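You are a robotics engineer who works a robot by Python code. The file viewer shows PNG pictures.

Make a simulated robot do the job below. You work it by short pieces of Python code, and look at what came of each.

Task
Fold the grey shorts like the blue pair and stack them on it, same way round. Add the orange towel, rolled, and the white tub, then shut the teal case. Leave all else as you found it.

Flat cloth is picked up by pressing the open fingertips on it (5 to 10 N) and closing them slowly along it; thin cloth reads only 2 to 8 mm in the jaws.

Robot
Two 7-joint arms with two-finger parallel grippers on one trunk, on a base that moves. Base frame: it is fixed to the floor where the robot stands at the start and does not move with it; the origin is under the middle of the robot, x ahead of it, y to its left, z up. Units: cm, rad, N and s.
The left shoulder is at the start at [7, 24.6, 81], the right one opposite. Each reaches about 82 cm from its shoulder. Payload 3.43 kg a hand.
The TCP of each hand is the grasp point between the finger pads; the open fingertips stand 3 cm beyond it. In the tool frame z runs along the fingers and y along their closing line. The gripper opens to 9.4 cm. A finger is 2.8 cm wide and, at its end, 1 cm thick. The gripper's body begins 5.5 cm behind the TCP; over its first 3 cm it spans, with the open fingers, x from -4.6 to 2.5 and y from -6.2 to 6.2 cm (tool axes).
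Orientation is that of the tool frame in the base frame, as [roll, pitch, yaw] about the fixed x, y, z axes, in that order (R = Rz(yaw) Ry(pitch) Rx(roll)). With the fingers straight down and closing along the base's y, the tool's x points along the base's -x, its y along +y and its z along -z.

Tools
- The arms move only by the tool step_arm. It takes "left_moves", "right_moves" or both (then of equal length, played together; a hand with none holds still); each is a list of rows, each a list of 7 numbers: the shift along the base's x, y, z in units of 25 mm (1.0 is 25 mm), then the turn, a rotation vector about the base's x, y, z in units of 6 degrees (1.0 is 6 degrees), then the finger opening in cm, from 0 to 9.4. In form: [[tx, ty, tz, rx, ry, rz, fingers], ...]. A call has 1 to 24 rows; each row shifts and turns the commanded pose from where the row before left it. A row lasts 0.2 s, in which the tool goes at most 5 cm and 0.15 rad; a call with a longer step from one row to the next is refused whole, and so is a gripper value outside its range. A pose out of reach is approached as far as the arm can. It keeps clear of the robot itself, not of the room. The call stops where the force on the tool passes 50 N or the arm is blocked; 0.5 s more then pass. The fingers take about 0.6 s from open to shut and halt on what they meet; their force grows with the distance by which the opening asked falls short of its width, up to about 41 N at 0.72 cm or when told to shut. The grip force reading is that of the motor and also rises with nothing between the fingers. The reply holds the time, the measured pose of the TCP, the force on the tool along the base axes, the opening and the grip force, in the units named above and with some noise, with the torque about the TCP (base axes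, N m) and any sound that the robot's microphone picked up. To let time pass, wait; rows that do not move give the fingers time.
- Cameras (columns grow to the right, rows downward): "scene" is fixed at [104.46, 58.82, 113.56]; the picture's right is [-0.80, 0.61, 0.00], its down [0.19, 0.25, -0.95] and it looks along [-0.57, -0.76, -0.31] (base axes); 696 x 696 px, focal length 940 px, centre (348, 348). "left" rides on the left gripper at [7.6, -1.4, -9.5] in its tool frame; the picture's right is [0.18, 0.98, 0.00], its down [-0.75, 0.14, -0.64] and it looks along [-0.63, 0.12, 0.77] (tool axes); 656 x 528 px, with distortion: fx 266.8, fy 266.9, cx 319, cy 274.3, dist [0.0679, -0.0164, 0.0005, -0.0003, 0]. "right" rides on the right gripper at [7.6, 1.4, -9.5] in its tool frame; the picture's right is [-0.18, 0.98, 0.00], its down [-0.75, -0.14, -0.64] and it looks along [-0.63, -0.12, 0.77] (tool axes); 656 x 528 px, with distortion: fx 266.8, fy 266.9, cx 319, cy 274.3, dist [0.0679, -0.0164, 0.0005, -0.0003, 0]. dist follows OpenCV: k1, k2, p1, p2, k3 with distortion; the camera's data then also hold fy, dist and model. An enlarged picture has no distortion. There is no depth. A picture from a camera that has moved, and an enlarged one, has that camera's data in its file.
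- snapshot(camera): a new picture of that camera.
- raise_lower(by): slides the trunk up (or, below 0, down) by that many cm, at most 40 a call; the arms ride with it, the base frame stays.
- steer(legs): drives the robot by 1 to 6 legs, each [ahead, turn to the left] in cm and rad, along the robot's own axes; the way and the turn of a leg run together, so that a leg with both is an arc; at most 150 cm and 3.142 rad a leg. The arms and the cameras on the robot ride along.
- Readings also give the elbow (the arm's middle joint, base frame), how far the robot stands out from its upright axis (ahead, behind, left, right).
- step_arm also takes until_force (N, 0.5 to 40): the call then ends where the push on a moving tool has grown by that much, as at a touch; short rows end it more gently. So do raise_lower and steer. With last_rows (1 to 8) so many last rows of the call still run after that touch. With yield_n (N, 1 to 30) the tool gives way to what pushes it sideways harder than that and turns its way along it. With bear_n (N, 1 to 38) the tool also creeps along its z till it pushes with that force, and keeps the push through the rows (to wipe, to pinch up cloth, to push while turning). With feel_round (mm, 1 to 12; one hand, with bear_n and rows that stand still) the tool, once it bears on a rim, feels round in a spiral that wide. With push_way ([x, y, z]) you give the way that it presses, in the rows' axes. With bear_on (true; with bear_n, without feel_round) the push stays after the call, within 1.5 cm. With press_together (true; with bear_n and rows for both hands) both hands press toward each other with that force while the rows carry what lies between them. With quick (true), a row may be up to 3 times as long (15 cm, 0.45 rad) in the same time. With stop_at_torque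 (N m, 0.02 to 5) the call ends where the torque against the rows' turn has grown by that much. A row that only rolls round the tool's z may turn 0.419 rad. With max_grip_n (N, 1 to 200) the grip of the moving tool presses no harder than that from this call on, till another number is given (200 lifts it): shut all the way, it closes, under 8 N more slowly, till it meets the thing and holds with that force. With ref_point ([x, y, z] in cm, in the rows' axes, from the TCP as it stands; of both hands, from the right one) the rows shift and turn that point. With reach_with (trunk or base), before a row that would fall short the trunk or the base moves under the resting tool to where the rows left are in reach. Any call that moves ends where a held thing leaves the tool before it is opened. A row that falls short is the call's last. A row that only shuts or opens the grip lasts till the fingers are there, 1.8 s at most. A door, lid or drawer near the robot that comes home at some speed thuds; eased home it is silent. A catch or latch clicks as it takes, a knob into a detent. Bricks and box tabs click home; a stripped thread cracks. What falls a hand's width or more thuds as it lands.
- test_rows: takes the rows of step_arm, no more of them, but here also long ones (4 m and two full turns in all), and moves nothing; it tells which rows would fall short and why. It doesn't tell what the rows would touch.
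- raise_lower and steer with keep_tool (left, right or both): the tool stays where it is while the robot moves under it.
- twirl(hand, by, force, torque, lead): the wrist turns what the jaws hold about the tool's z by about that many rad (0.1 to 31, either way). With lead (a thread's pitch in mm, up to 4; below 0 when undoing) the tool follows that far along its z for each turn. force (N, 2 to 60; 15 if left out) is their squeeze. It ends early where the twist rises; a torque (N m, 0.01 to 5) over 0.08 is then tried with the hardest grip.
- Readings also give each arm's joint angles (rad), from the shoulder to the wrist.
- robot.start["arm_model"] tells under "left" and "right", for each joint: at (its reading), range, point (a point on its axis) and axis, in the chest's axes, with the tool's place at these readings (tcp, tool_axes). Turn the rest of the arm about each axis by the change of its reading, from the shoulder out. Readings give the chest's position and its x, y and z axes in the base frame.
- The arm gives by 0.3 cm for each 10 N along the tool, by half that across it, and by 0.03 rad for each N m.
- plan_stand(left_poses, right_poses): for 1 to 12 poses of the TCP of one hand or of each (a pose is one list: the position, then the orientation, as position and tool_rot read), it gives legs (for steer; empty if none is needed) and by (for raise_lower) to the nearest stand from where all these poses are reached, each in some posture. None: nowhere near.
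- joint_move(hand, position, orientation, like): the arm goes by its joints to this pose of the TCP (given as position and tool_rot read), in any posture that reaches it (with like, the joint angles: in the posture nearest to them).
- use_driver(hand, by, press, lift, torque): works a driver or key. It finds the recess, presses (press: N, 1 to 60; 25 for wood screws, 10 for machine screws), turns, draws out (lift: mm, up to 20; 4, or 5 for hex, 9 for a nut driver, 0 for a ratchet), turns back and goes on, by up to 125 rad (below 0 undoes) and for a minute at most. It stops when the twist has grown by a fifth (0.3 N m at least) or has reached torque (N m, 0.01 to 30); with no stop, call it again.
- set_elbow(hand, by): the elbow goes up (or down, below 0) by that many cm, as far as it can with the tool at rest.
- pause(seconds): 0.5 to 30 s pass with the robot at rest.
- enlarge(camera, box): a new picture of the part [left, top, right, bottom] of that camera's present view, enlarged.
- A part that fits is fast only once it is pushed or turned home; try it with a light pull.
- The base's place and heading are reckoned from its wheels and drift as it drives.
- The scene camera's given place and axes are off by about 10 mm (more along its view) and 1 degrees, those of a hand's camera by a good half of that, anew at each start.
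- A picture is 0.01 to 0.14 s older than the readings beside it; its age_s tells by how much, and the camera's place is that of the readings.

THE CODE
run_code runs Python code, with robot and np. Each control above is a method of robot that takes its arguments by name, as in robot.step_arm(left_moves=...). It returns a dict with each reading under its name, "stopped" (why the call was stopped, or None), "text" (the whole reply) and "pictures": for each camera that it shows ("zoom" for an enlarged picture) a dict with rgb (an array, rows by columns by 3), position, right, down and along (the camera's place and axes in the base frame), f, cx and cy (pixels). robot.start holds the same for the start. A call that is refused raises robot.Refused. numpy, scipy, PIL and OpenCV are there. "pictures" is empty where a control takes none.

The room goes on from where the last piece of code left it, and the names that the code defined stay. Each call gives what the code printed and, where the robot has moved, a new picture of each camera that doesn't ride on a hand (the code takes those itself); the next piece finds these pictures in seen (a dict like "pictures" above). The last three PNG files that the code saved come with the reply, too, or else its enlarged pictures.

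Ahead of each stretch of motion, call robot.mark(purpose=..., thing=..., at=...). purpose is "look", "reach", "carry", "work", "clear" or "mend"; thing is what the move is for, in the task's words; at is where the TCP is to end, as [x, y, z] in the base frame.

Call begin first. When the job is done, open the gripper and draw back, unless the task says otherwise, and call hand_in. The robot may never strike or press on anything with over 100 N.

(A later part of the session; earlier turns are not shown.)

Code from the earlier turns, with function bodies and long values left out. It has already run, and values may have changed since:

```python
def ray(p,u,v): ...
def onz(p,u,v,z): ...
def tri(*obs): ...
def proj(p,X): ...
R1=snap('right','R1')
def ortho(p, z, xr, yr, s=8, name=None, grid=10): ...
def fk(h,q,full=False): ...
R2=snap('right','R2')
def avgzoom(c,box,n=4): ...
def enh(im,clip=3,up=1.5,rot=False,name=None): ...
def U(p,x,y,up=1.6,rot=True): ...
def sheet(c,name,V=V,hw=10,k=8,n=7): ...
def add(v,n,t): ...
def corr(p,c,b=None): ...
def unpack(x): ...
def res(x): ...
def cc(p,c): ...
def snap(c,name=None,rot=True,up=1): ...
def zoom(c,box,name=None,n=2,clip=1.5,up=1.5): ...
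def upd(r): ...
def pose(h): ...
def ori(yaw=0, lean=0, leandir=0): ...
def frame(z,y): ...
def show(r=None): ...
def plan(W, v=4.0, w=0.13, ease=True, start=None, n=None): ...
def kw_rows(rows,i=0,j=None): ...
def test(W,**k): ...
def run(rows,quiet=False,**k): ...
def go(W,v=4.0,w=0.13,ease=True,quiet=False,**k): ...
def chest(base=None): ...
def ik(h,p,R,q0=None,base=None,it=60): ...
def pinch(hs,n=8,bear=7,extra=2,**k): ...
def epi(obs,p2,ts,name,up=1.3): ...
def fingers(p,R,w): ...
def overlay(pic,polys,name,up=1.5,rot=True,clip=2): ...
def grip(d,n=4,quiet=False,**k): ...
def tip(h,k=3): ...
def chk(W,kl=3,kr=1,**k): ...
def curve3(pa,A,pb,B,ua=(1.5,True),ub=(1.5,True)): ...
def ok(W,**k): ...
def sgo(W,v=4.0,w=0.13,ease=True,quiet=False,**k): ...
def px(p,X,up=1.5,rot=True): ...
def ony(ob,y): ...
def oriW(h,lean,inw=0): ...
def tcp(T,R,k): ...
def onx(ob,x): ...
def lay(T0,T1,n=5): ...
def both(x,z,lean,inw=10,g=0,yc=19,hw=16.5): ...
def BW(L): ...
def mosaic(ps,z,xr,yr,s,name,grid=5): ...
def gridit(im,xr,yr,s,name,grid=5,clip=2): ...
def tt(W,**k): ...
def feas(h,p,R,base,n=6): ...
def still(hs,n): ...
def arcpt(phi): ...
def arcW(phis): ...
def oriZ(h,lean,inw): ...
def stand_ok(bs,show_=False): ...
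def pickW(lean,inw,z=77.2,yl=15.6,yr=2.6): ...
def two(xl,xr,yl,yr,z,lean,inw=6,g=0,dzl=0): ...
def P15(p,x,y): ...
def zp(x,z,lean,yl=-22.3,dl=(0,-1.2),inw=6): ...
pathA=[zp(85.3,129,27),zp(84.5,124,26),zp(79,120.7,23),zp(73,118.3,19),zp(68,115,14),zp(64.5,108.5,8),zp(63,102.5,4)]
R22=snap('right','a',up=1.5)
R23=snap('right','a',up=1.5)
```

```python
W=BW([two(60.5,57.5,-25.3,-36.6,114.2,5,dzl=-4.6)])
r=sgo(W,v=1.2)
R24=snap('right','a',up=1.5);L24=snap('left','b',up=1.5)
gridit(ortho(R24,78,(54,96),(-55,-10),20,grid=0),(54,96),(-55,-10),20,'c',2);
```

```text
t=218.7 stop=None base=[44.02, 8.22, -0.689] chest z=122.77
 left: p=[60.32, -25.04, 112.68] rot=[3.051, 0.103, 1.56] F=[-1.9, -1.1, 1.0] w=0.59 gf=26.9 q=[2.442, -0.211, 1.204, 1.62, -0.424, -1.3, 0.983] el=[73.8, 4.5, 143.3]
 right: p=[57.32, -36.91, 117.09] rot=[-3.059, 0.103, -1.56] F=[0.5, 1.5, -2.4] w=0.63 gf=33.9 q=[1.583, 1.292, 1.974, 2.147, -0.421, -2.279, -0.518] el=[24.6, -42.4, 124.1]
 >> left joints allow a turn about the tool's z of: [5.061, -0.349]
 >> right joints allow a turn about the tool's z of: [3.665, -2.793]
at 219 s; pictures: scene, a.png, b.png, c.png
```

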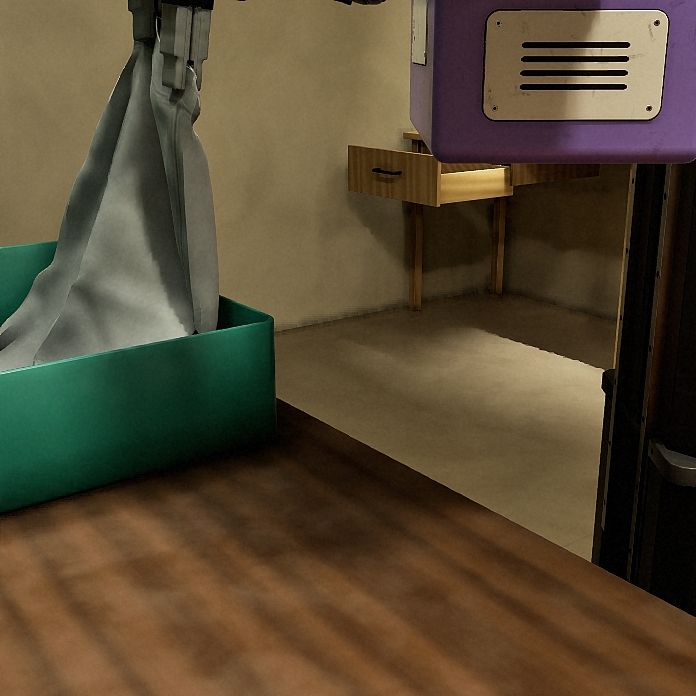

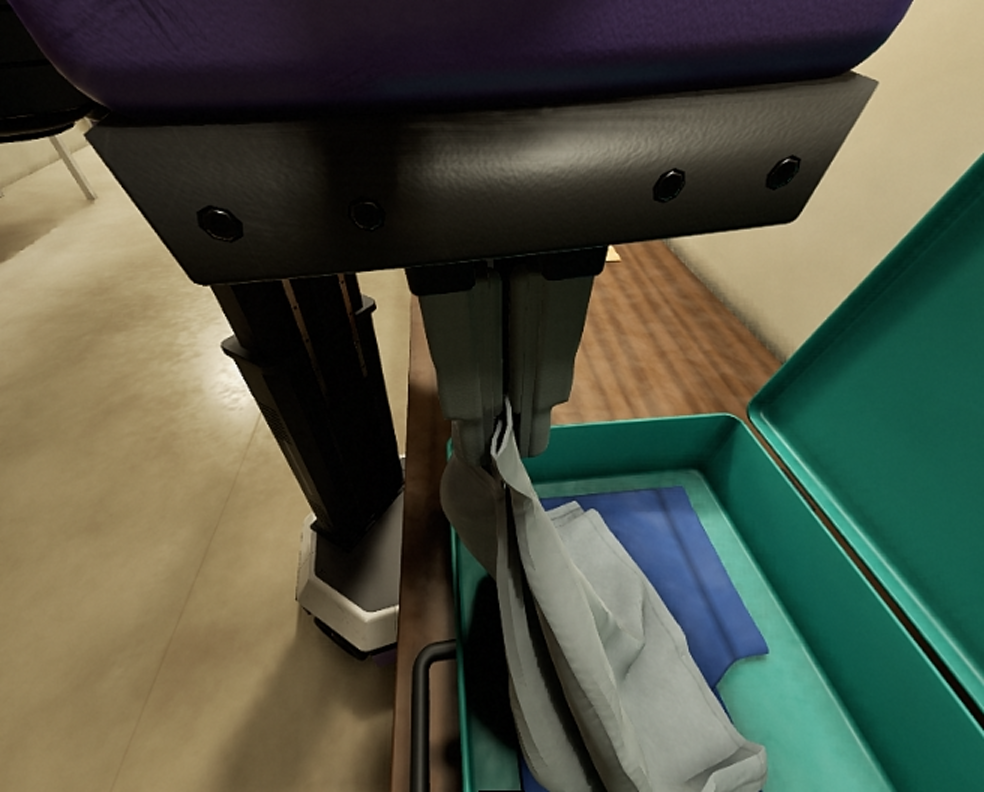

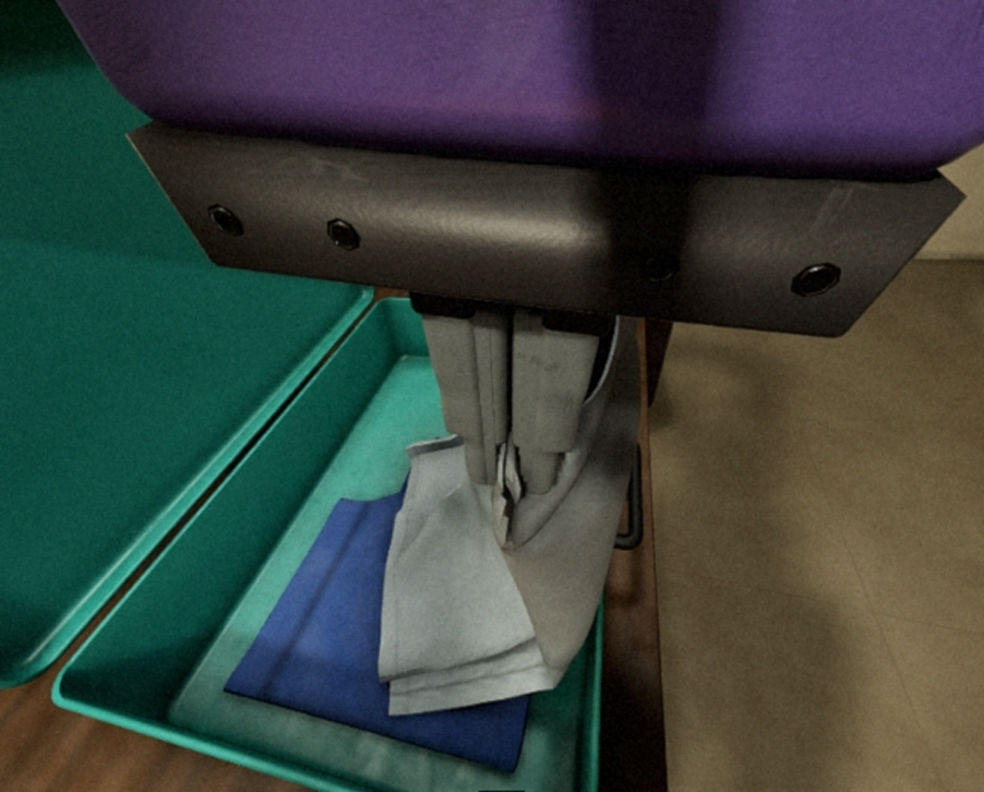

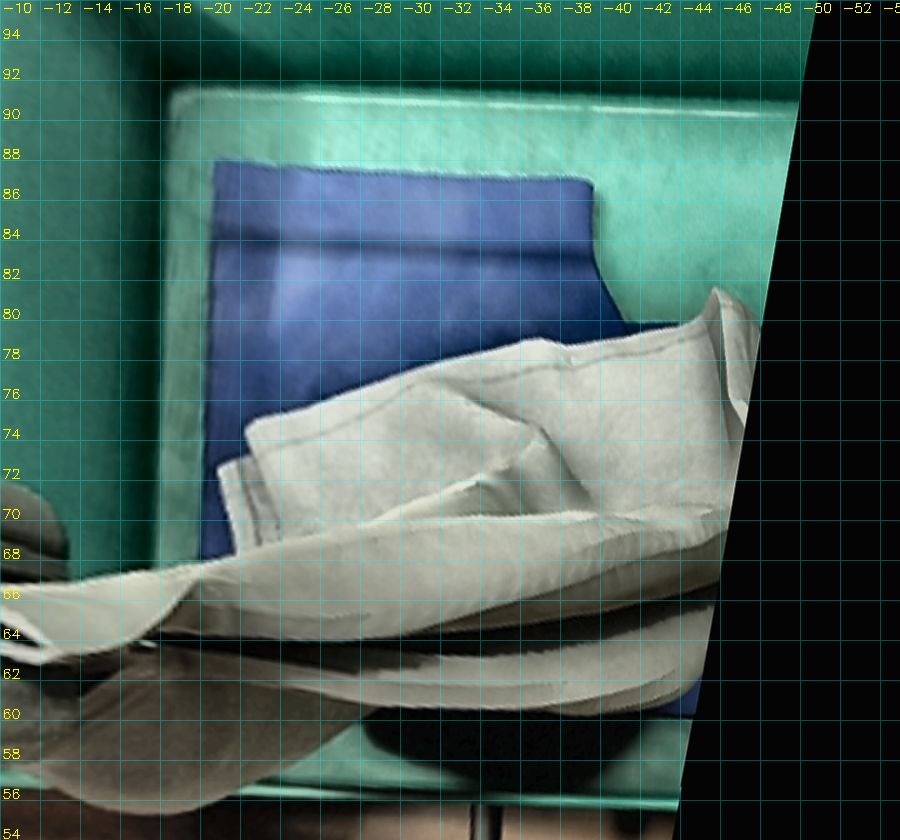

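```python
robot.mark(purpose='mend',thing='grey shorts (lay the legs again, square)',at=[61,-29.7,104])
yl=-23.2
r=sgo(BW([zp(68,118,12,yl=-24),zp(78,124,22,yl=yl),zp(83,129,27,yl=yl)]),v=3,quiet=True)
r=upd(robot.pause(seconds=2.5))
R25=snap('right','a',up=1.5);L25=snap('left','b',up=1.5)
```

```text
at 226 s; pictures: scene, a.png, b.png
```

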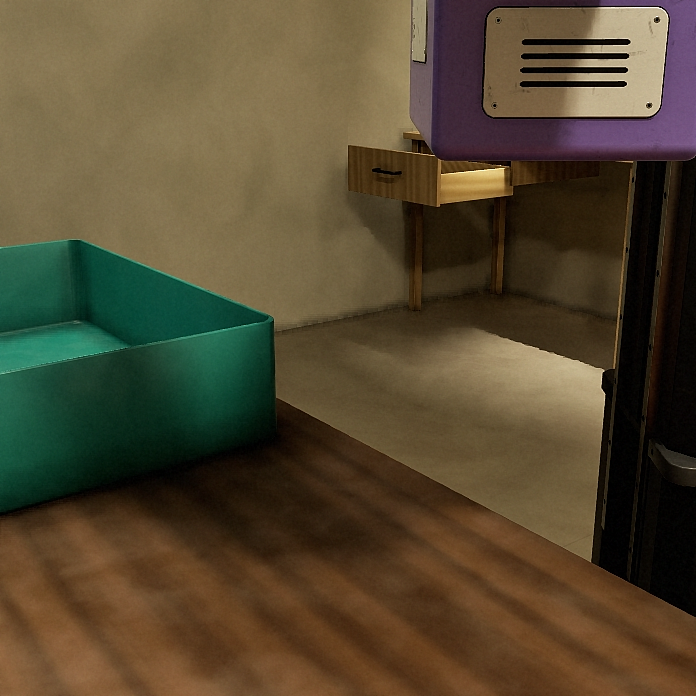

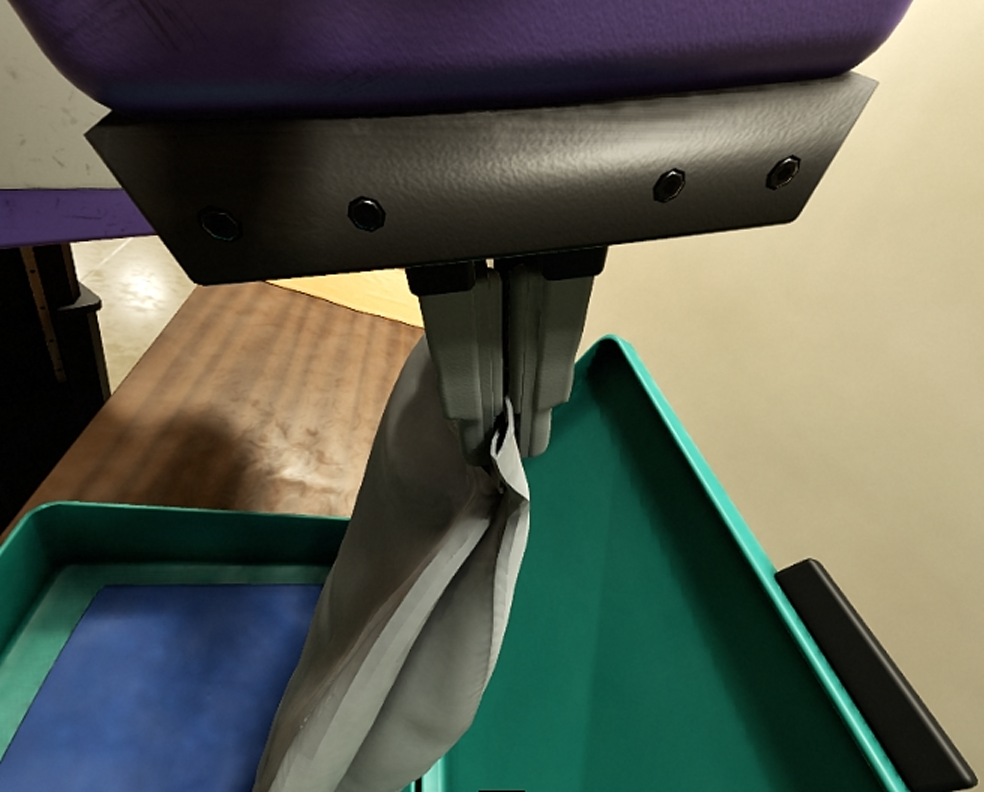

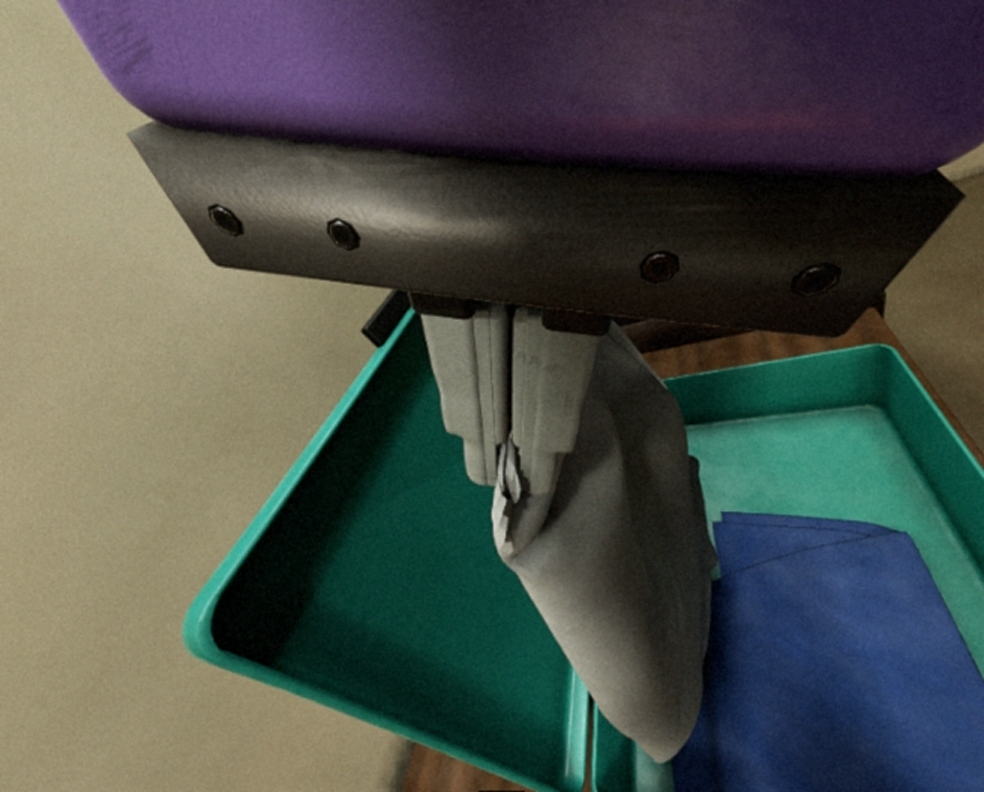

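```python
pathA=[zp(82.3,127.5,27,yl=yl),zp(81.3,124,26,yl=yl),zp(75.8,120.7,23,yl=yl),zp(69.8,118.3,19,yl=yl),zp(64.8,115,14,yl=yl),zp(61.8,108.5,8,yl=yl),zp(61,103,4,yl=yl)]
r=sgo(BW(pathA),v=3.0)
R26=snap('right','a',up=1.5);L26=snap('left','b',up=1.5)
gridit(ortho(R26,78,(54,96),(-55,-10),20,grid=0),(54,96),(-55,-10),20,'c',2);
```

```text
t=231.5 stop=None base=[44.02, 8.22, -0.689] chest z=122.82
 left: p=[60.7, -22.88, 104.81] rot=[3.061, 0.105, 1.562] F=[-1.1, -0.5, 0.0] w=0.59 gf=26.7 q=[2.344, -0.229, 1.119, 1.763, -0.646, -1.087, 1.047] el=[75.1, 3.0, 141.2]
 right: p=[60.75, -36.19, 106.07] rot=[-3.056, 0.105, -1.566] F=[-0.3, 0.3, -0.4] w=0.63 gf=34.2 q=[1.197, 1.215, 2.039, 2.169, -0.869, -1.998, -0.67] el=[26.3, -42.8, 119.5]
 >> left joints allow a turn about the tool's z of: [4.887, -0.175]
 >> right joints allow a turn about the tool's z of: [3.84, -2.443]
at 232 s; pictures: scene, a.png, b.png, c.png
```

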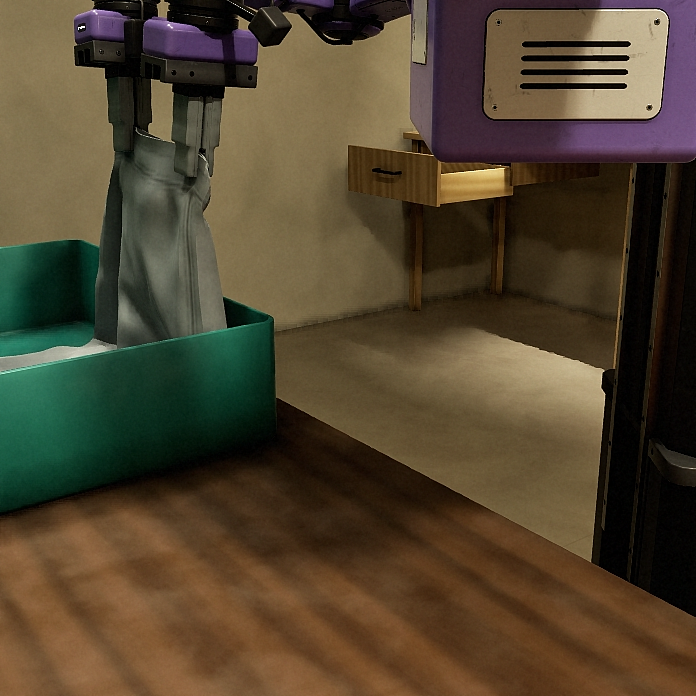

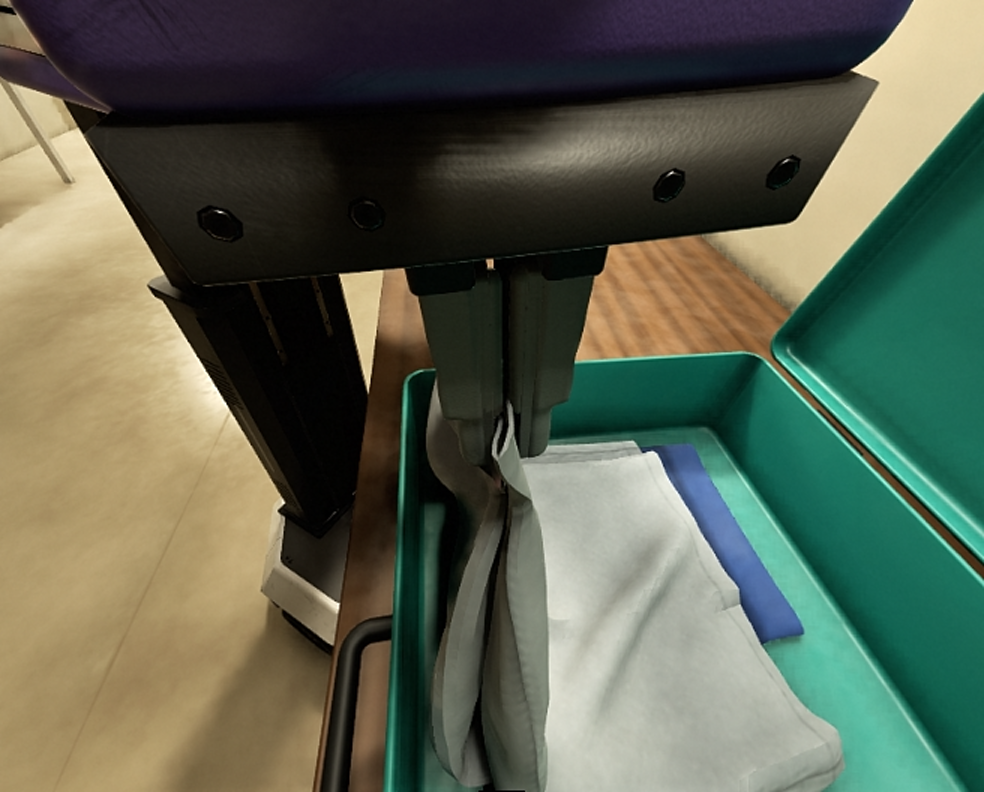

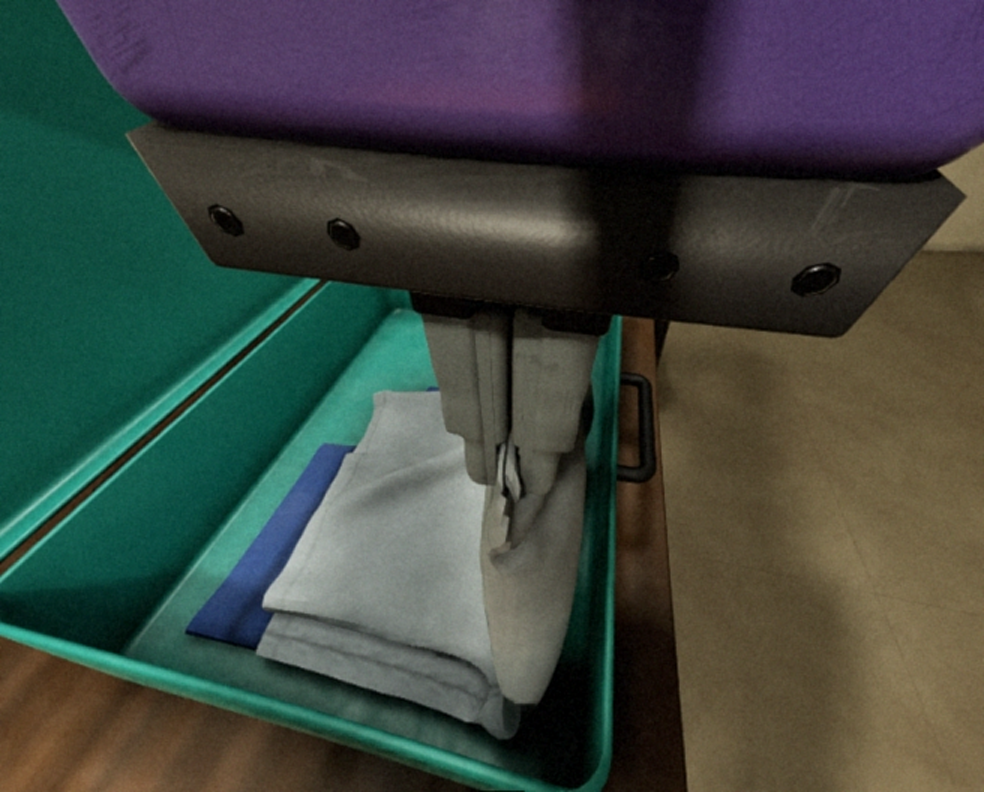

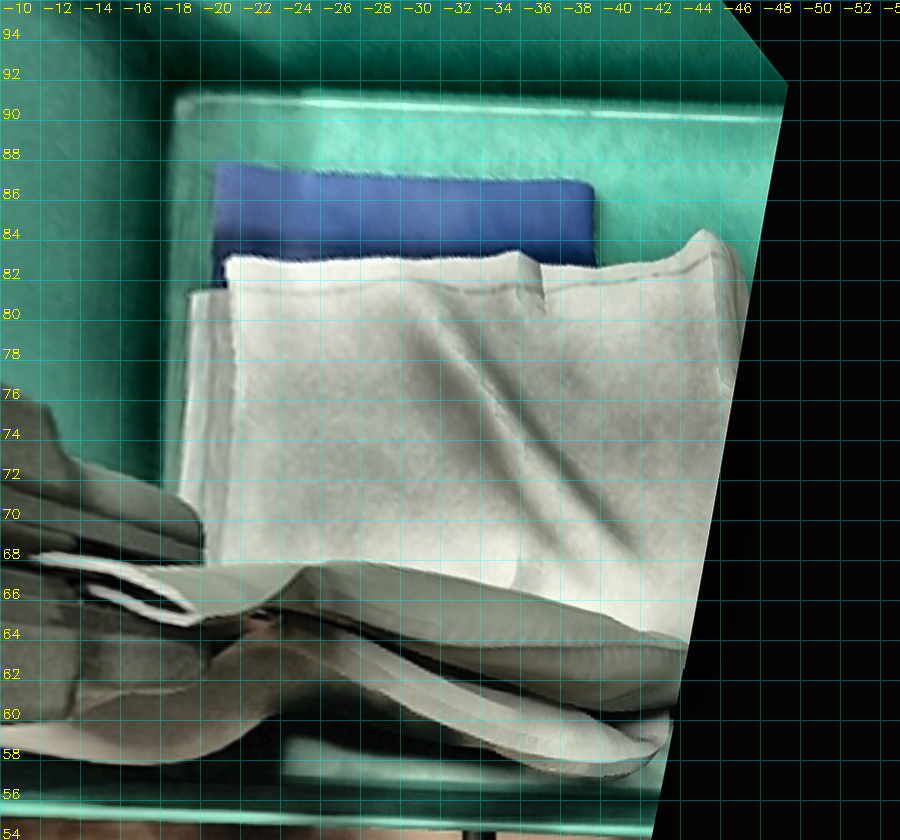

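```python
robot.mark(purpose='work',thing='grey shorts (fold the waist over the legs)',at=[84,-29.4,83.5])
yl=-23.0
pathB=[zp(67,101.3,3,yl=yl,dl=(-.2,-1.1)),zp(74,97.3,2,yl=yl,dl=(-.4,-.9)),zp(80,90.5,1,yl=yl,dl=(-.6,-.5)),zp(83.3,84.5,1,yl=yl,dl=(-.7,-.2)),zp(84.3,80.6,1,yl=yl,dl=(-.7,0))]
r=sgo(BW(pathB),v=2.5)
R27=snap('right','a',up=1.5);L27=snap('left','b',up=1.5)
```

```text
t=236.1 stop=None base=[44.02, 8.22, -0.689] chest z=122.88
 left: p=[83.62, -22.68, 83.72] rot=[3.129, 0.103, 1.567] F=[-0.5, -1.1, 3.6] w=0.59 gf=26.6 q=[1.726, 0.031, 0.723, 1.395, -1.009, -0.815, 0.496] el=[86.7, 3.9, 125.2]
 right: p=[84.22, -35.93, 83.63] rot=[-3.129, 0.105, -1.571] F=[0.6, 1.2, 1.9] w=0.63 gf=33.7 q=[1.066, 0.206, 1.874, 0.878, -1.457, -1.667, -1.138] el=[51.5, -33.6, 109.7]
 >> left joints allow a turn about the tool's z of: [3.665, -3.142]
 >> right joints allow a turn about the tool's z of: [4.189, -1.745]
at 236 s; pictures: scene, a.png, b.png
```

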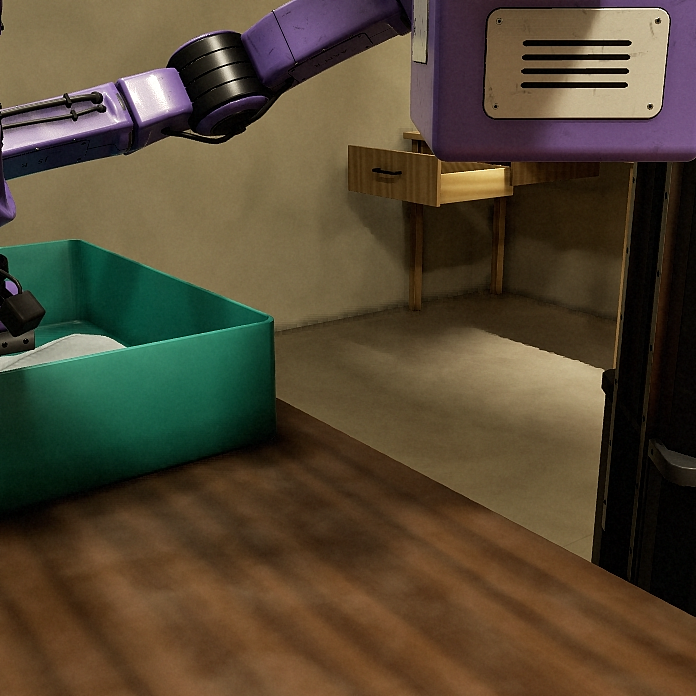

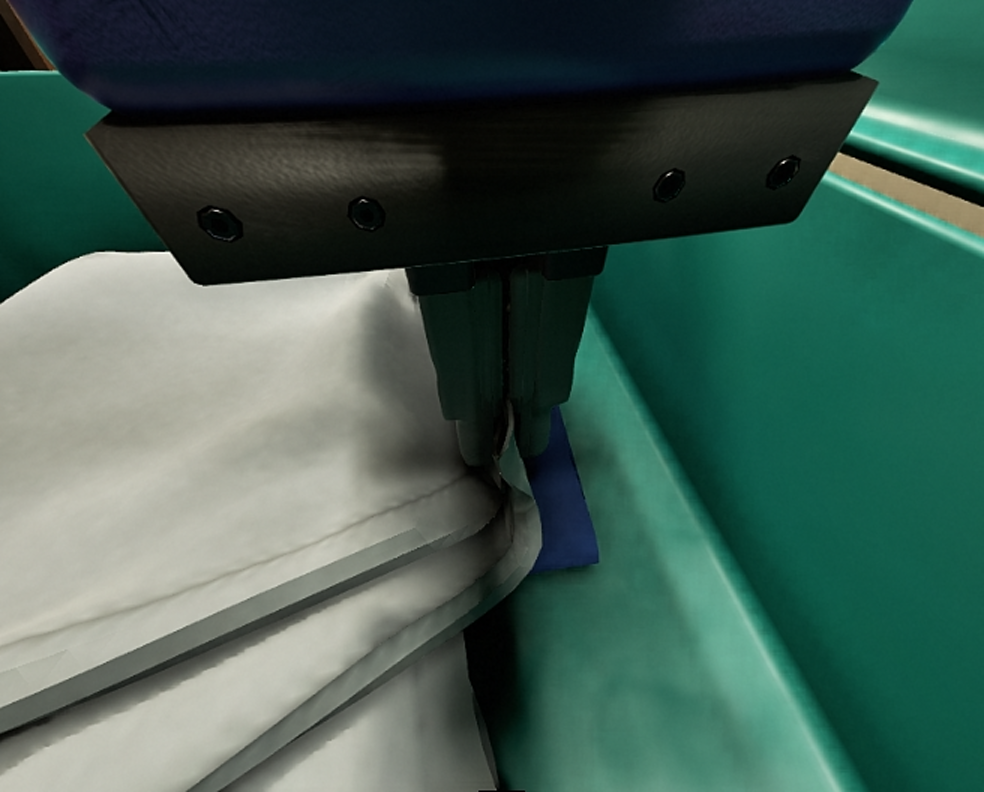

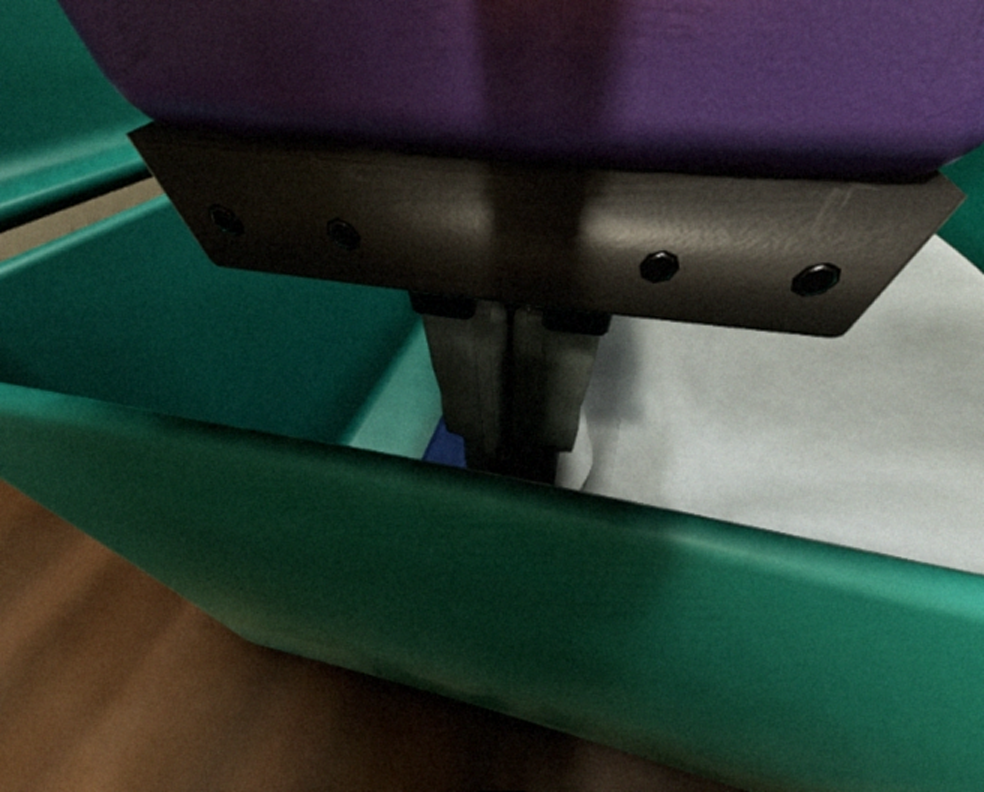

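```python
robot.mark(purpose='clear',thing='grey shorts',at=[76,-29,106])
def zg(x,z,lean,g,yl=-23.0,sp=12.7,inw=6): return two(x-.7,x,yl,yl-sp,z,lean,inw,g)
W=BW([zg(85.4,80.7,5,2.6),zg(87.2,81.8,12,2.6),zg(86.5,86,12,2.8),zg(81,95,8,3,yl=-20,sp=18,inw=8),zg(75,104,3,3,yl=-15,sp=27,inw=6)])
r=sgo(W,v=2.5,max_grip_n=200)
R28=snap('right','a',up=1.5);L28=snap('left','b',up=1.5)
gridit(ortho(R28,80,(54,96),(-55,-10),20,grid=0),(54,96),(-55,-10),20,'c',2);
```

```text
t=239.7 stop=None base=[44.02, 8.22, -0.689] chest z=122.85
 left: p=[74.12, -14.63, 106.8] rot=[3.089, 0.105, 1.567] F=[-0.7, -0.8, 0.0] w=2.87 gf=0.0 q=[2.44, 0.236, 0.92, 2.084, -0.714, -1.03, 0.791] el=[83.2, 13.9, 143.6]
 right: p=[74.88, -42.41, 106.88] rot=[-3.089, 0.105, -1.562] F=[-0.1, 0.2, 0.4] w=2.94 gf=0.1 q=[1.36, 0.71, 1.95, 1.489, -0.901, -2.157, -0.77] el=[41.0, -42.7, 118.9]
 >> left joints allow a turn about the tool's z of: [4.887, -3.142]
 >> right joints allow a turn about the tool's z of: [5.061, -2.618]
at 240 s; pictures: scene, a.png, b.png, c.png
```

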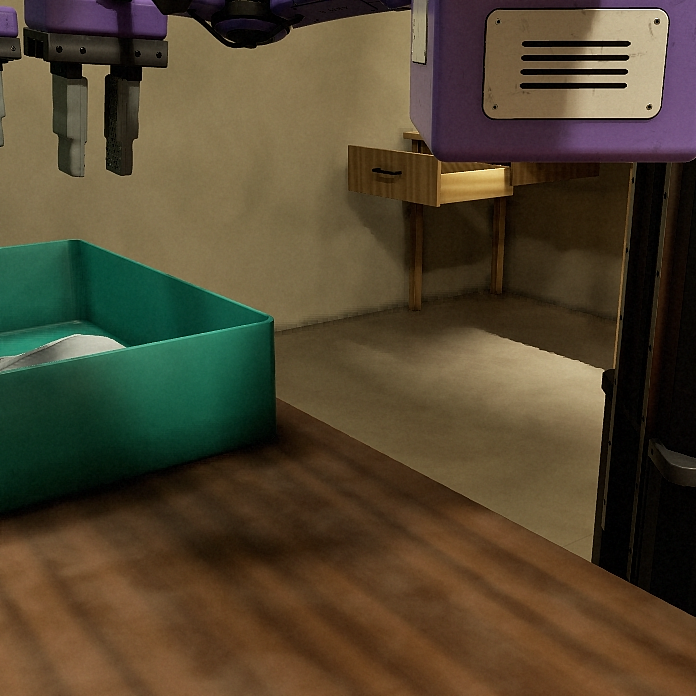

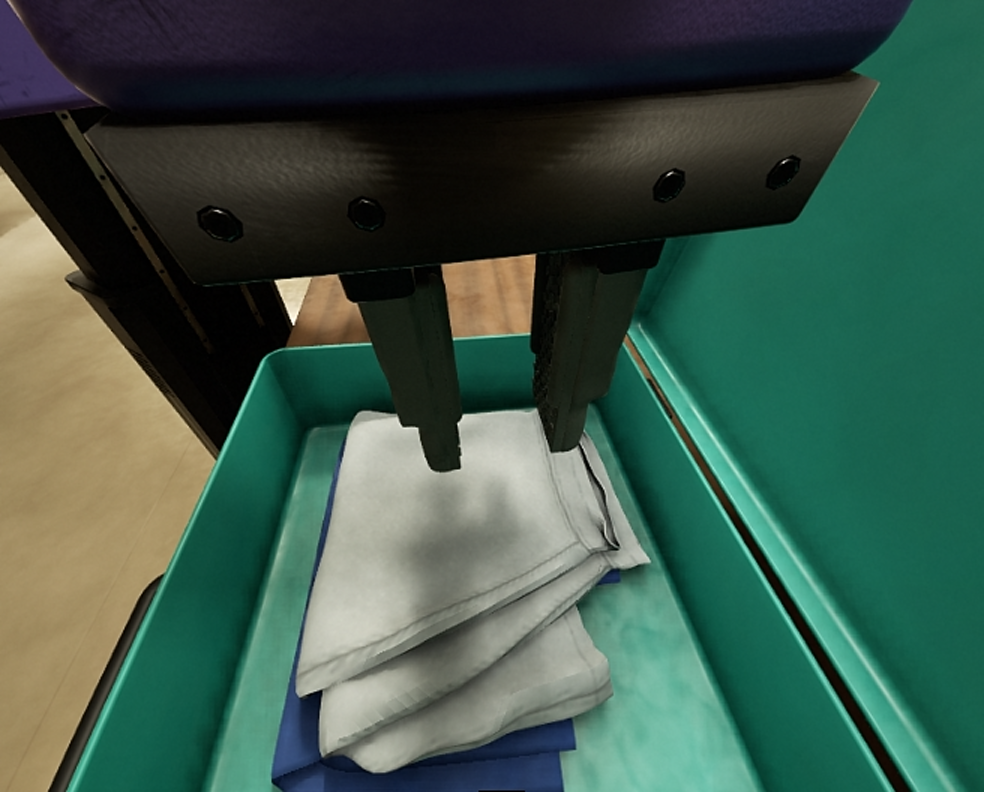

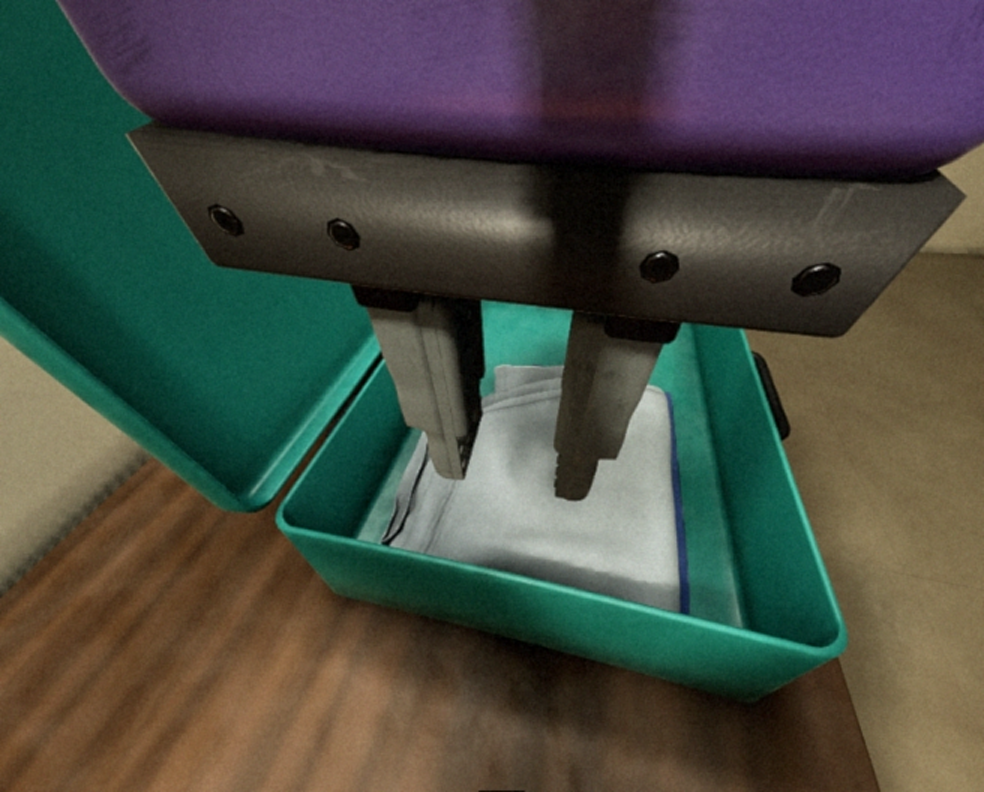

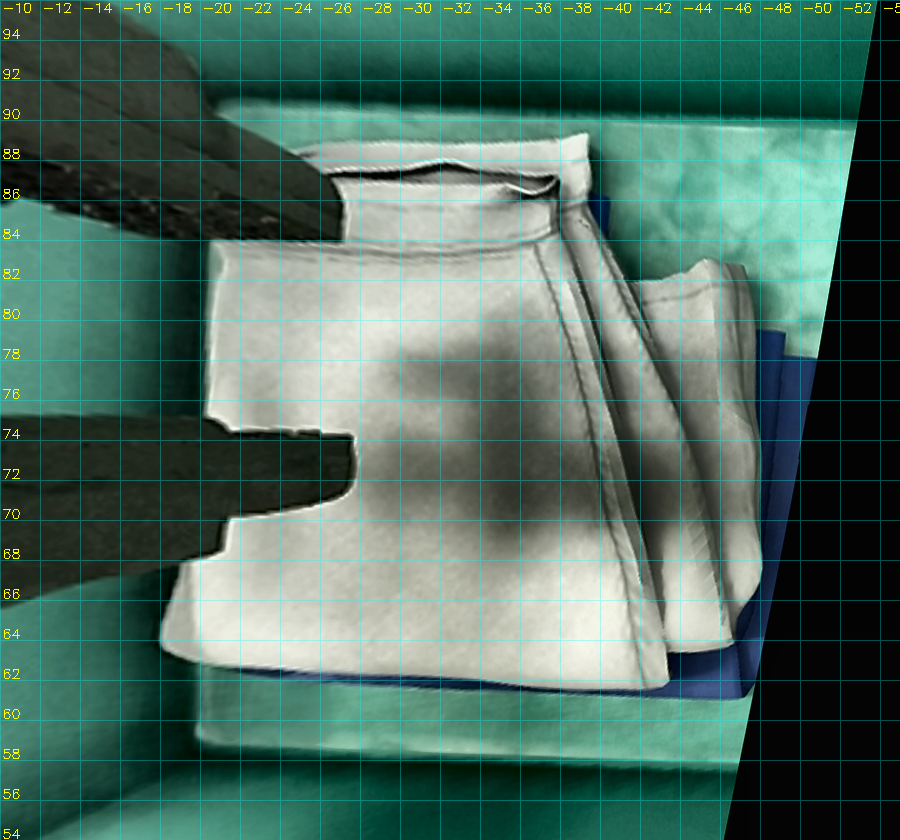

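```python
robot.mark(purpose='look',thing='white tub',at=[106,0,100])
W={'left':[([88,-3,106],ori(-90,22,-80),5),([106,2,100],ori(-90,42,-85),7)],
   'right':[([72,-51,110],ori(40,6,-30),5),([70,-60,112],ori(-15,16,-50),7)]}
r=sgo(W)
R29=snap('right','a',up=1.5);L29=snap('left','b',up=1.5)
```

```text
t=243.5 stop=None base=[44.02, 8.22, -0.689] chest z=122.84
 left: p=[106.06, 1.97, 100.07] rot=[3.063, 0.729, 1.543] F=[-2.2, 1.0, 0.9] w=6.86 gf=0.0 q=[2.419, 1.4, 0.401, 1.881, -0.888, -0.674, -0.625] el=[87.8, 41.1, 125.6]
 right: p=[69.97, -60.06, 112.03] rot=[-2.979, 0.225, 2.895] F=[0.3, 1.1, -1.3] w=6.93 gf=0.0 q=[1.546, 0.89, 1.829, 1.3, -1.192, -1.899, 0.564] el=[36.2, -43.8, 123.1]
 >> left joints allow a turn about the tool's z of: [2.443, -5.061]
 >> right joints allow a turn about the tool's z of: [2.443, -3.665]
at 243 s; pictures: scene, a.png, b.png
```

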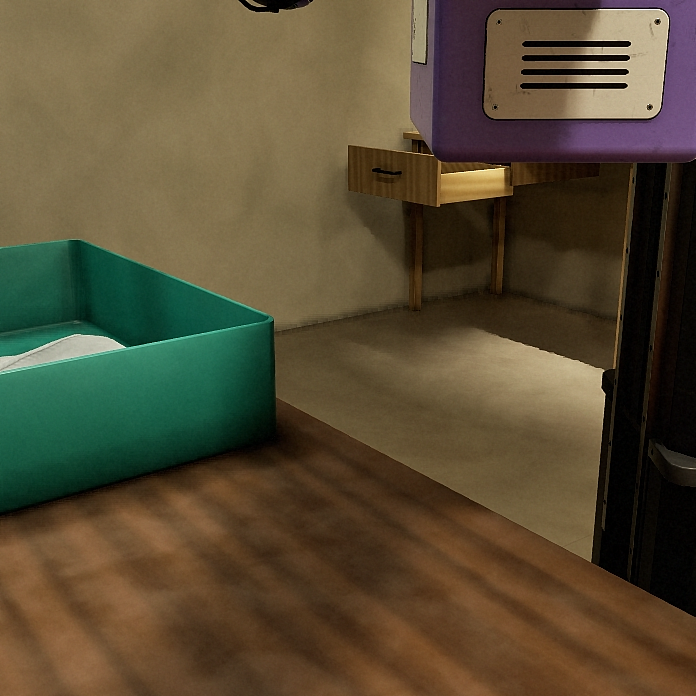

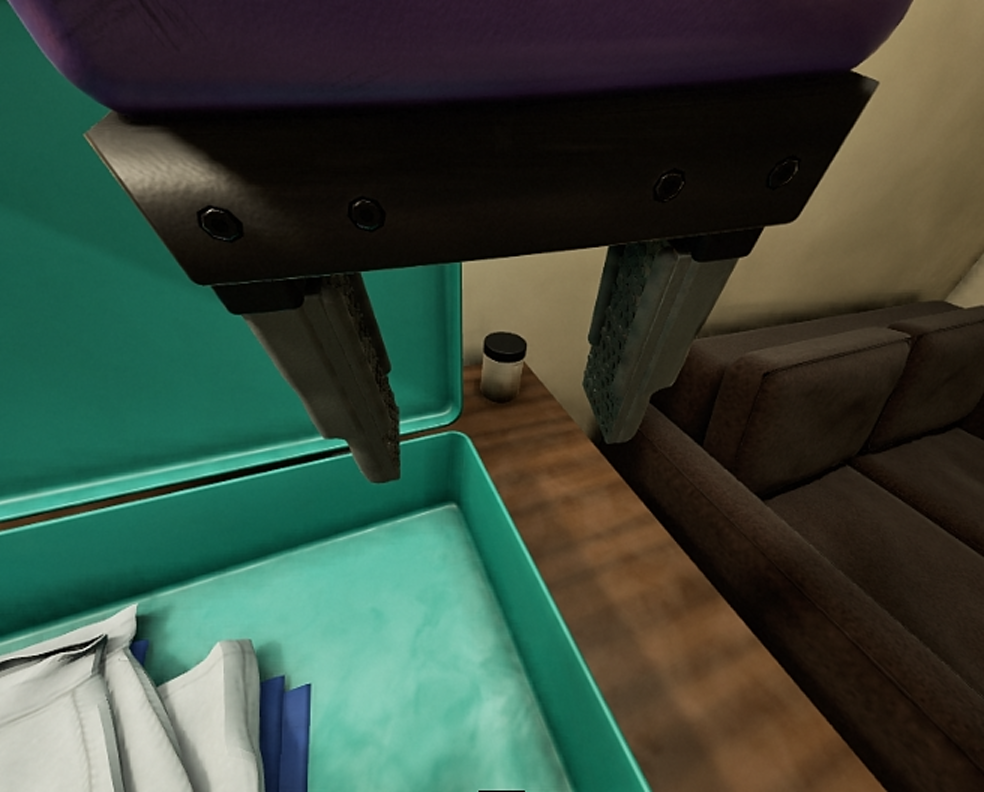

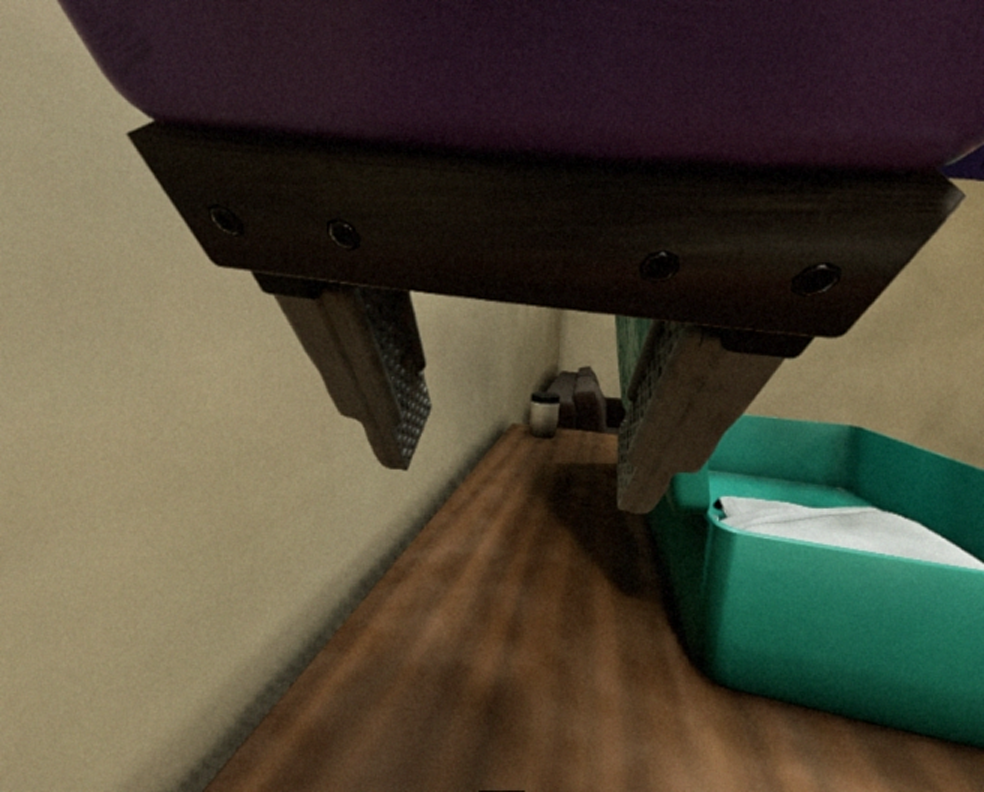

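```python
Zt=zoom('right',[285,245,355,315],'a',n=4,clip=1.5);Zu=zoom('left',[268,225,318,275],'b',n=6,clip=1.5)
gridit(ortho(R29,75.8,(54,126),(-100,-30),13,grid=0),(54,126),(-100,-30),13,'c',5);
```

```text
at 243 s; pictures: a.png, b.png, c.png
```

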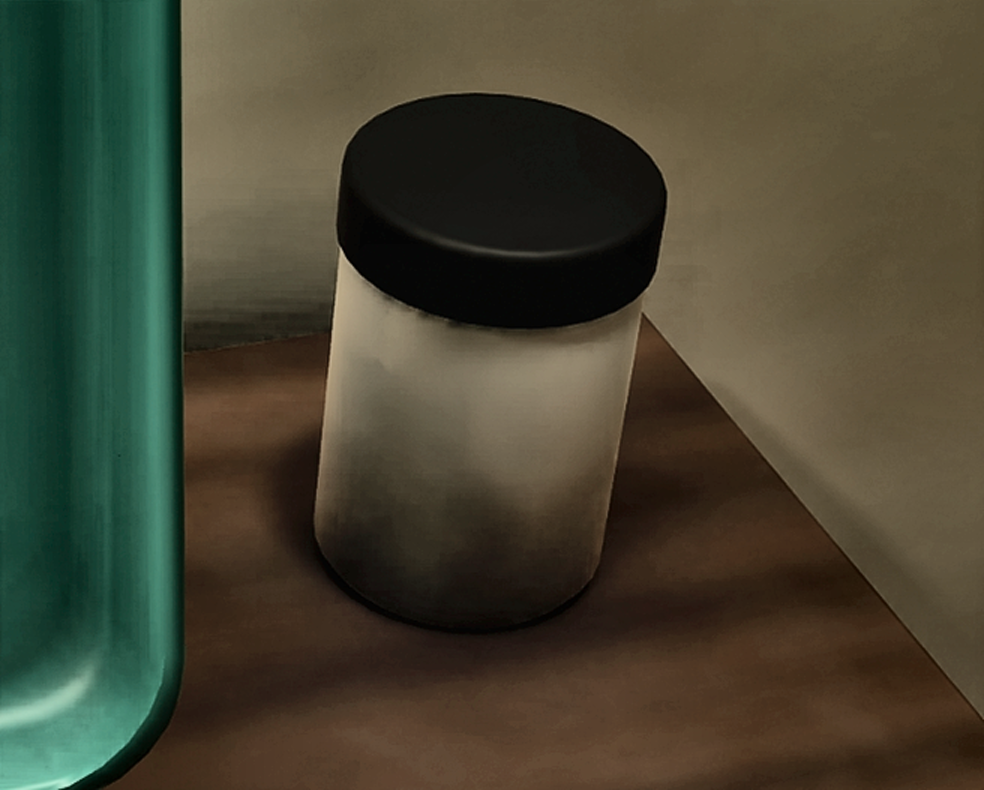

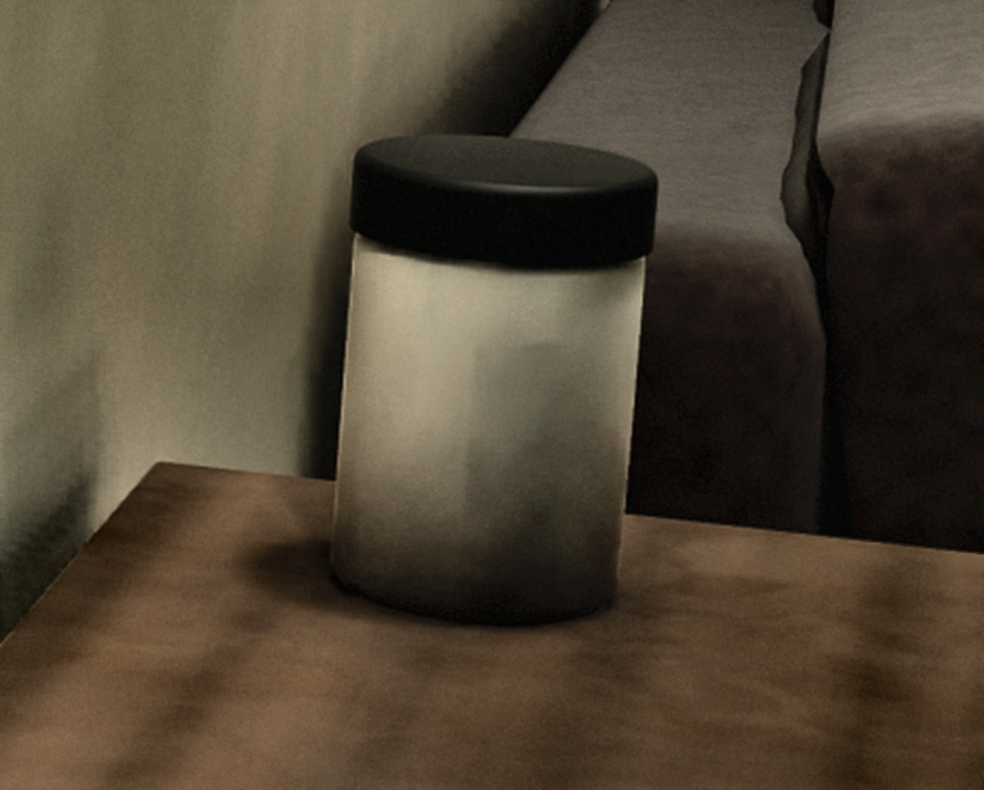

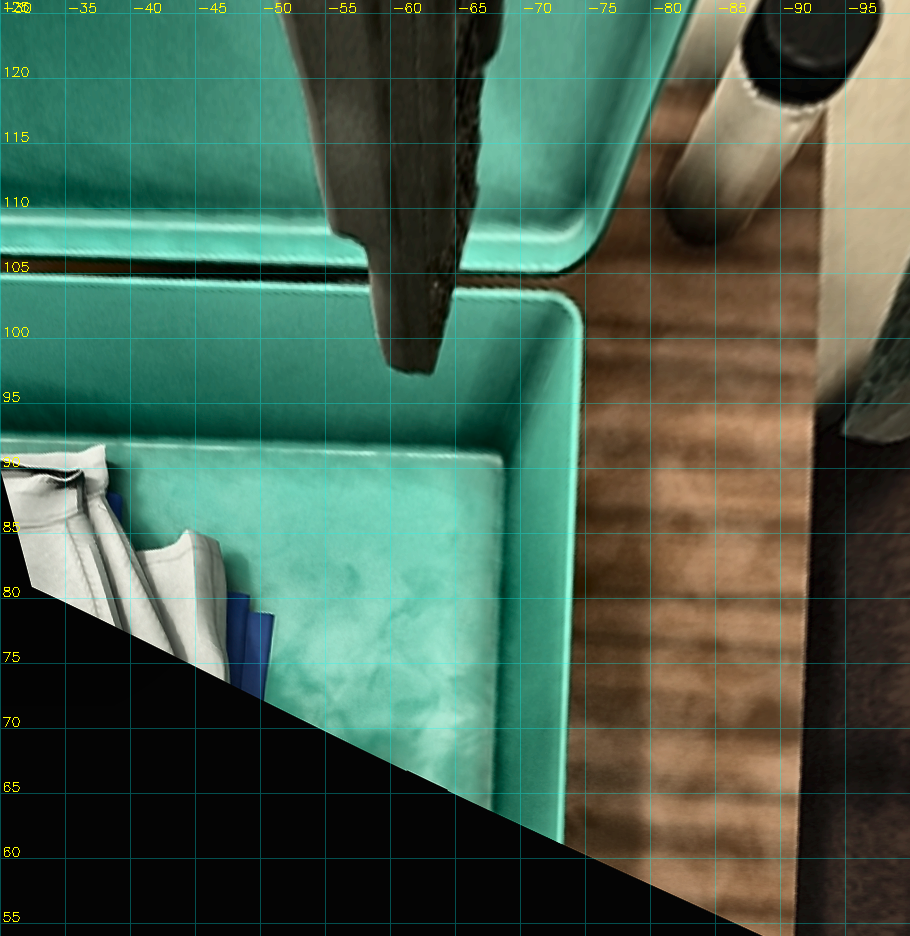

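```python
top=tri(U(Zt,504,175,1.5),U(Zu,505,165,1.5));print('top',top)
for Z,a,b_ in[(Zt,(339,190),(666,205)),(Zu,(352,190),(657,200)),(Zt,(315,520),(603,545))]:
    o,d1=ray(*U(Z,*a,1.5));o,d2=ray(*U(Z,*b_,1.5));print(np.arccos(d1@d2)*np.linalg.norm(top[0]-o),np.arccos(d1@d2)*np.linalg.norm(np.r_[top[0][:2],76]-o))
print('base',onz(*U(Zt,458,545,1.5),75.8),onz(*U(Zu,474,590,1.5),75.8))
print('table corner',onz(*U(Zu,160,463,1.5),75.8))
print('sofa arm',tri(U(R29,650,405,1.5),(R2,22,232)) )
for z in(55,60,65):print(z,onz(*U(R29,650,405,1.5),z).round(),onz(*U(R29,975,740,1.5),z).round(),onz(R1,65,121,z).round(),onz(R1,140,330,z).round())
Zk=zoom('right',[0,100,200,340],'a',n=2,clip=3)
```

```text
top (array([110.07, -84.01,  85.94]), [0.12, 0.12])
7.0589839871230975 7.65091986305311
7.047554253795347 7.197311059434498
6.255337897914532 6.779883487562385
base [110.2826822  -84.23075624  75.8       ] [109.89756774 -83.51102783  75.8       ]
table corner [118.72910667 -92.50249877  75.8       ]
sofa arm (array([ 80.49, -80.79,  91.79]), [5.02, 5.02])
55 [ 116. -135.   55.] [  46. -126.   55.] [ 36. -89.  55.] [ 125. -125.   55.]
60 [ 111. -129.   60.] [  47. -120.   60.] [ 36. -85.  60.] [ 119. -119.   60.]
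65 [ 107. -123.   65.] [  49. -115.   65.] [ 35. -81.  65.] [ 114. -113.   65.]
at 243 s; pictures: a.png
```

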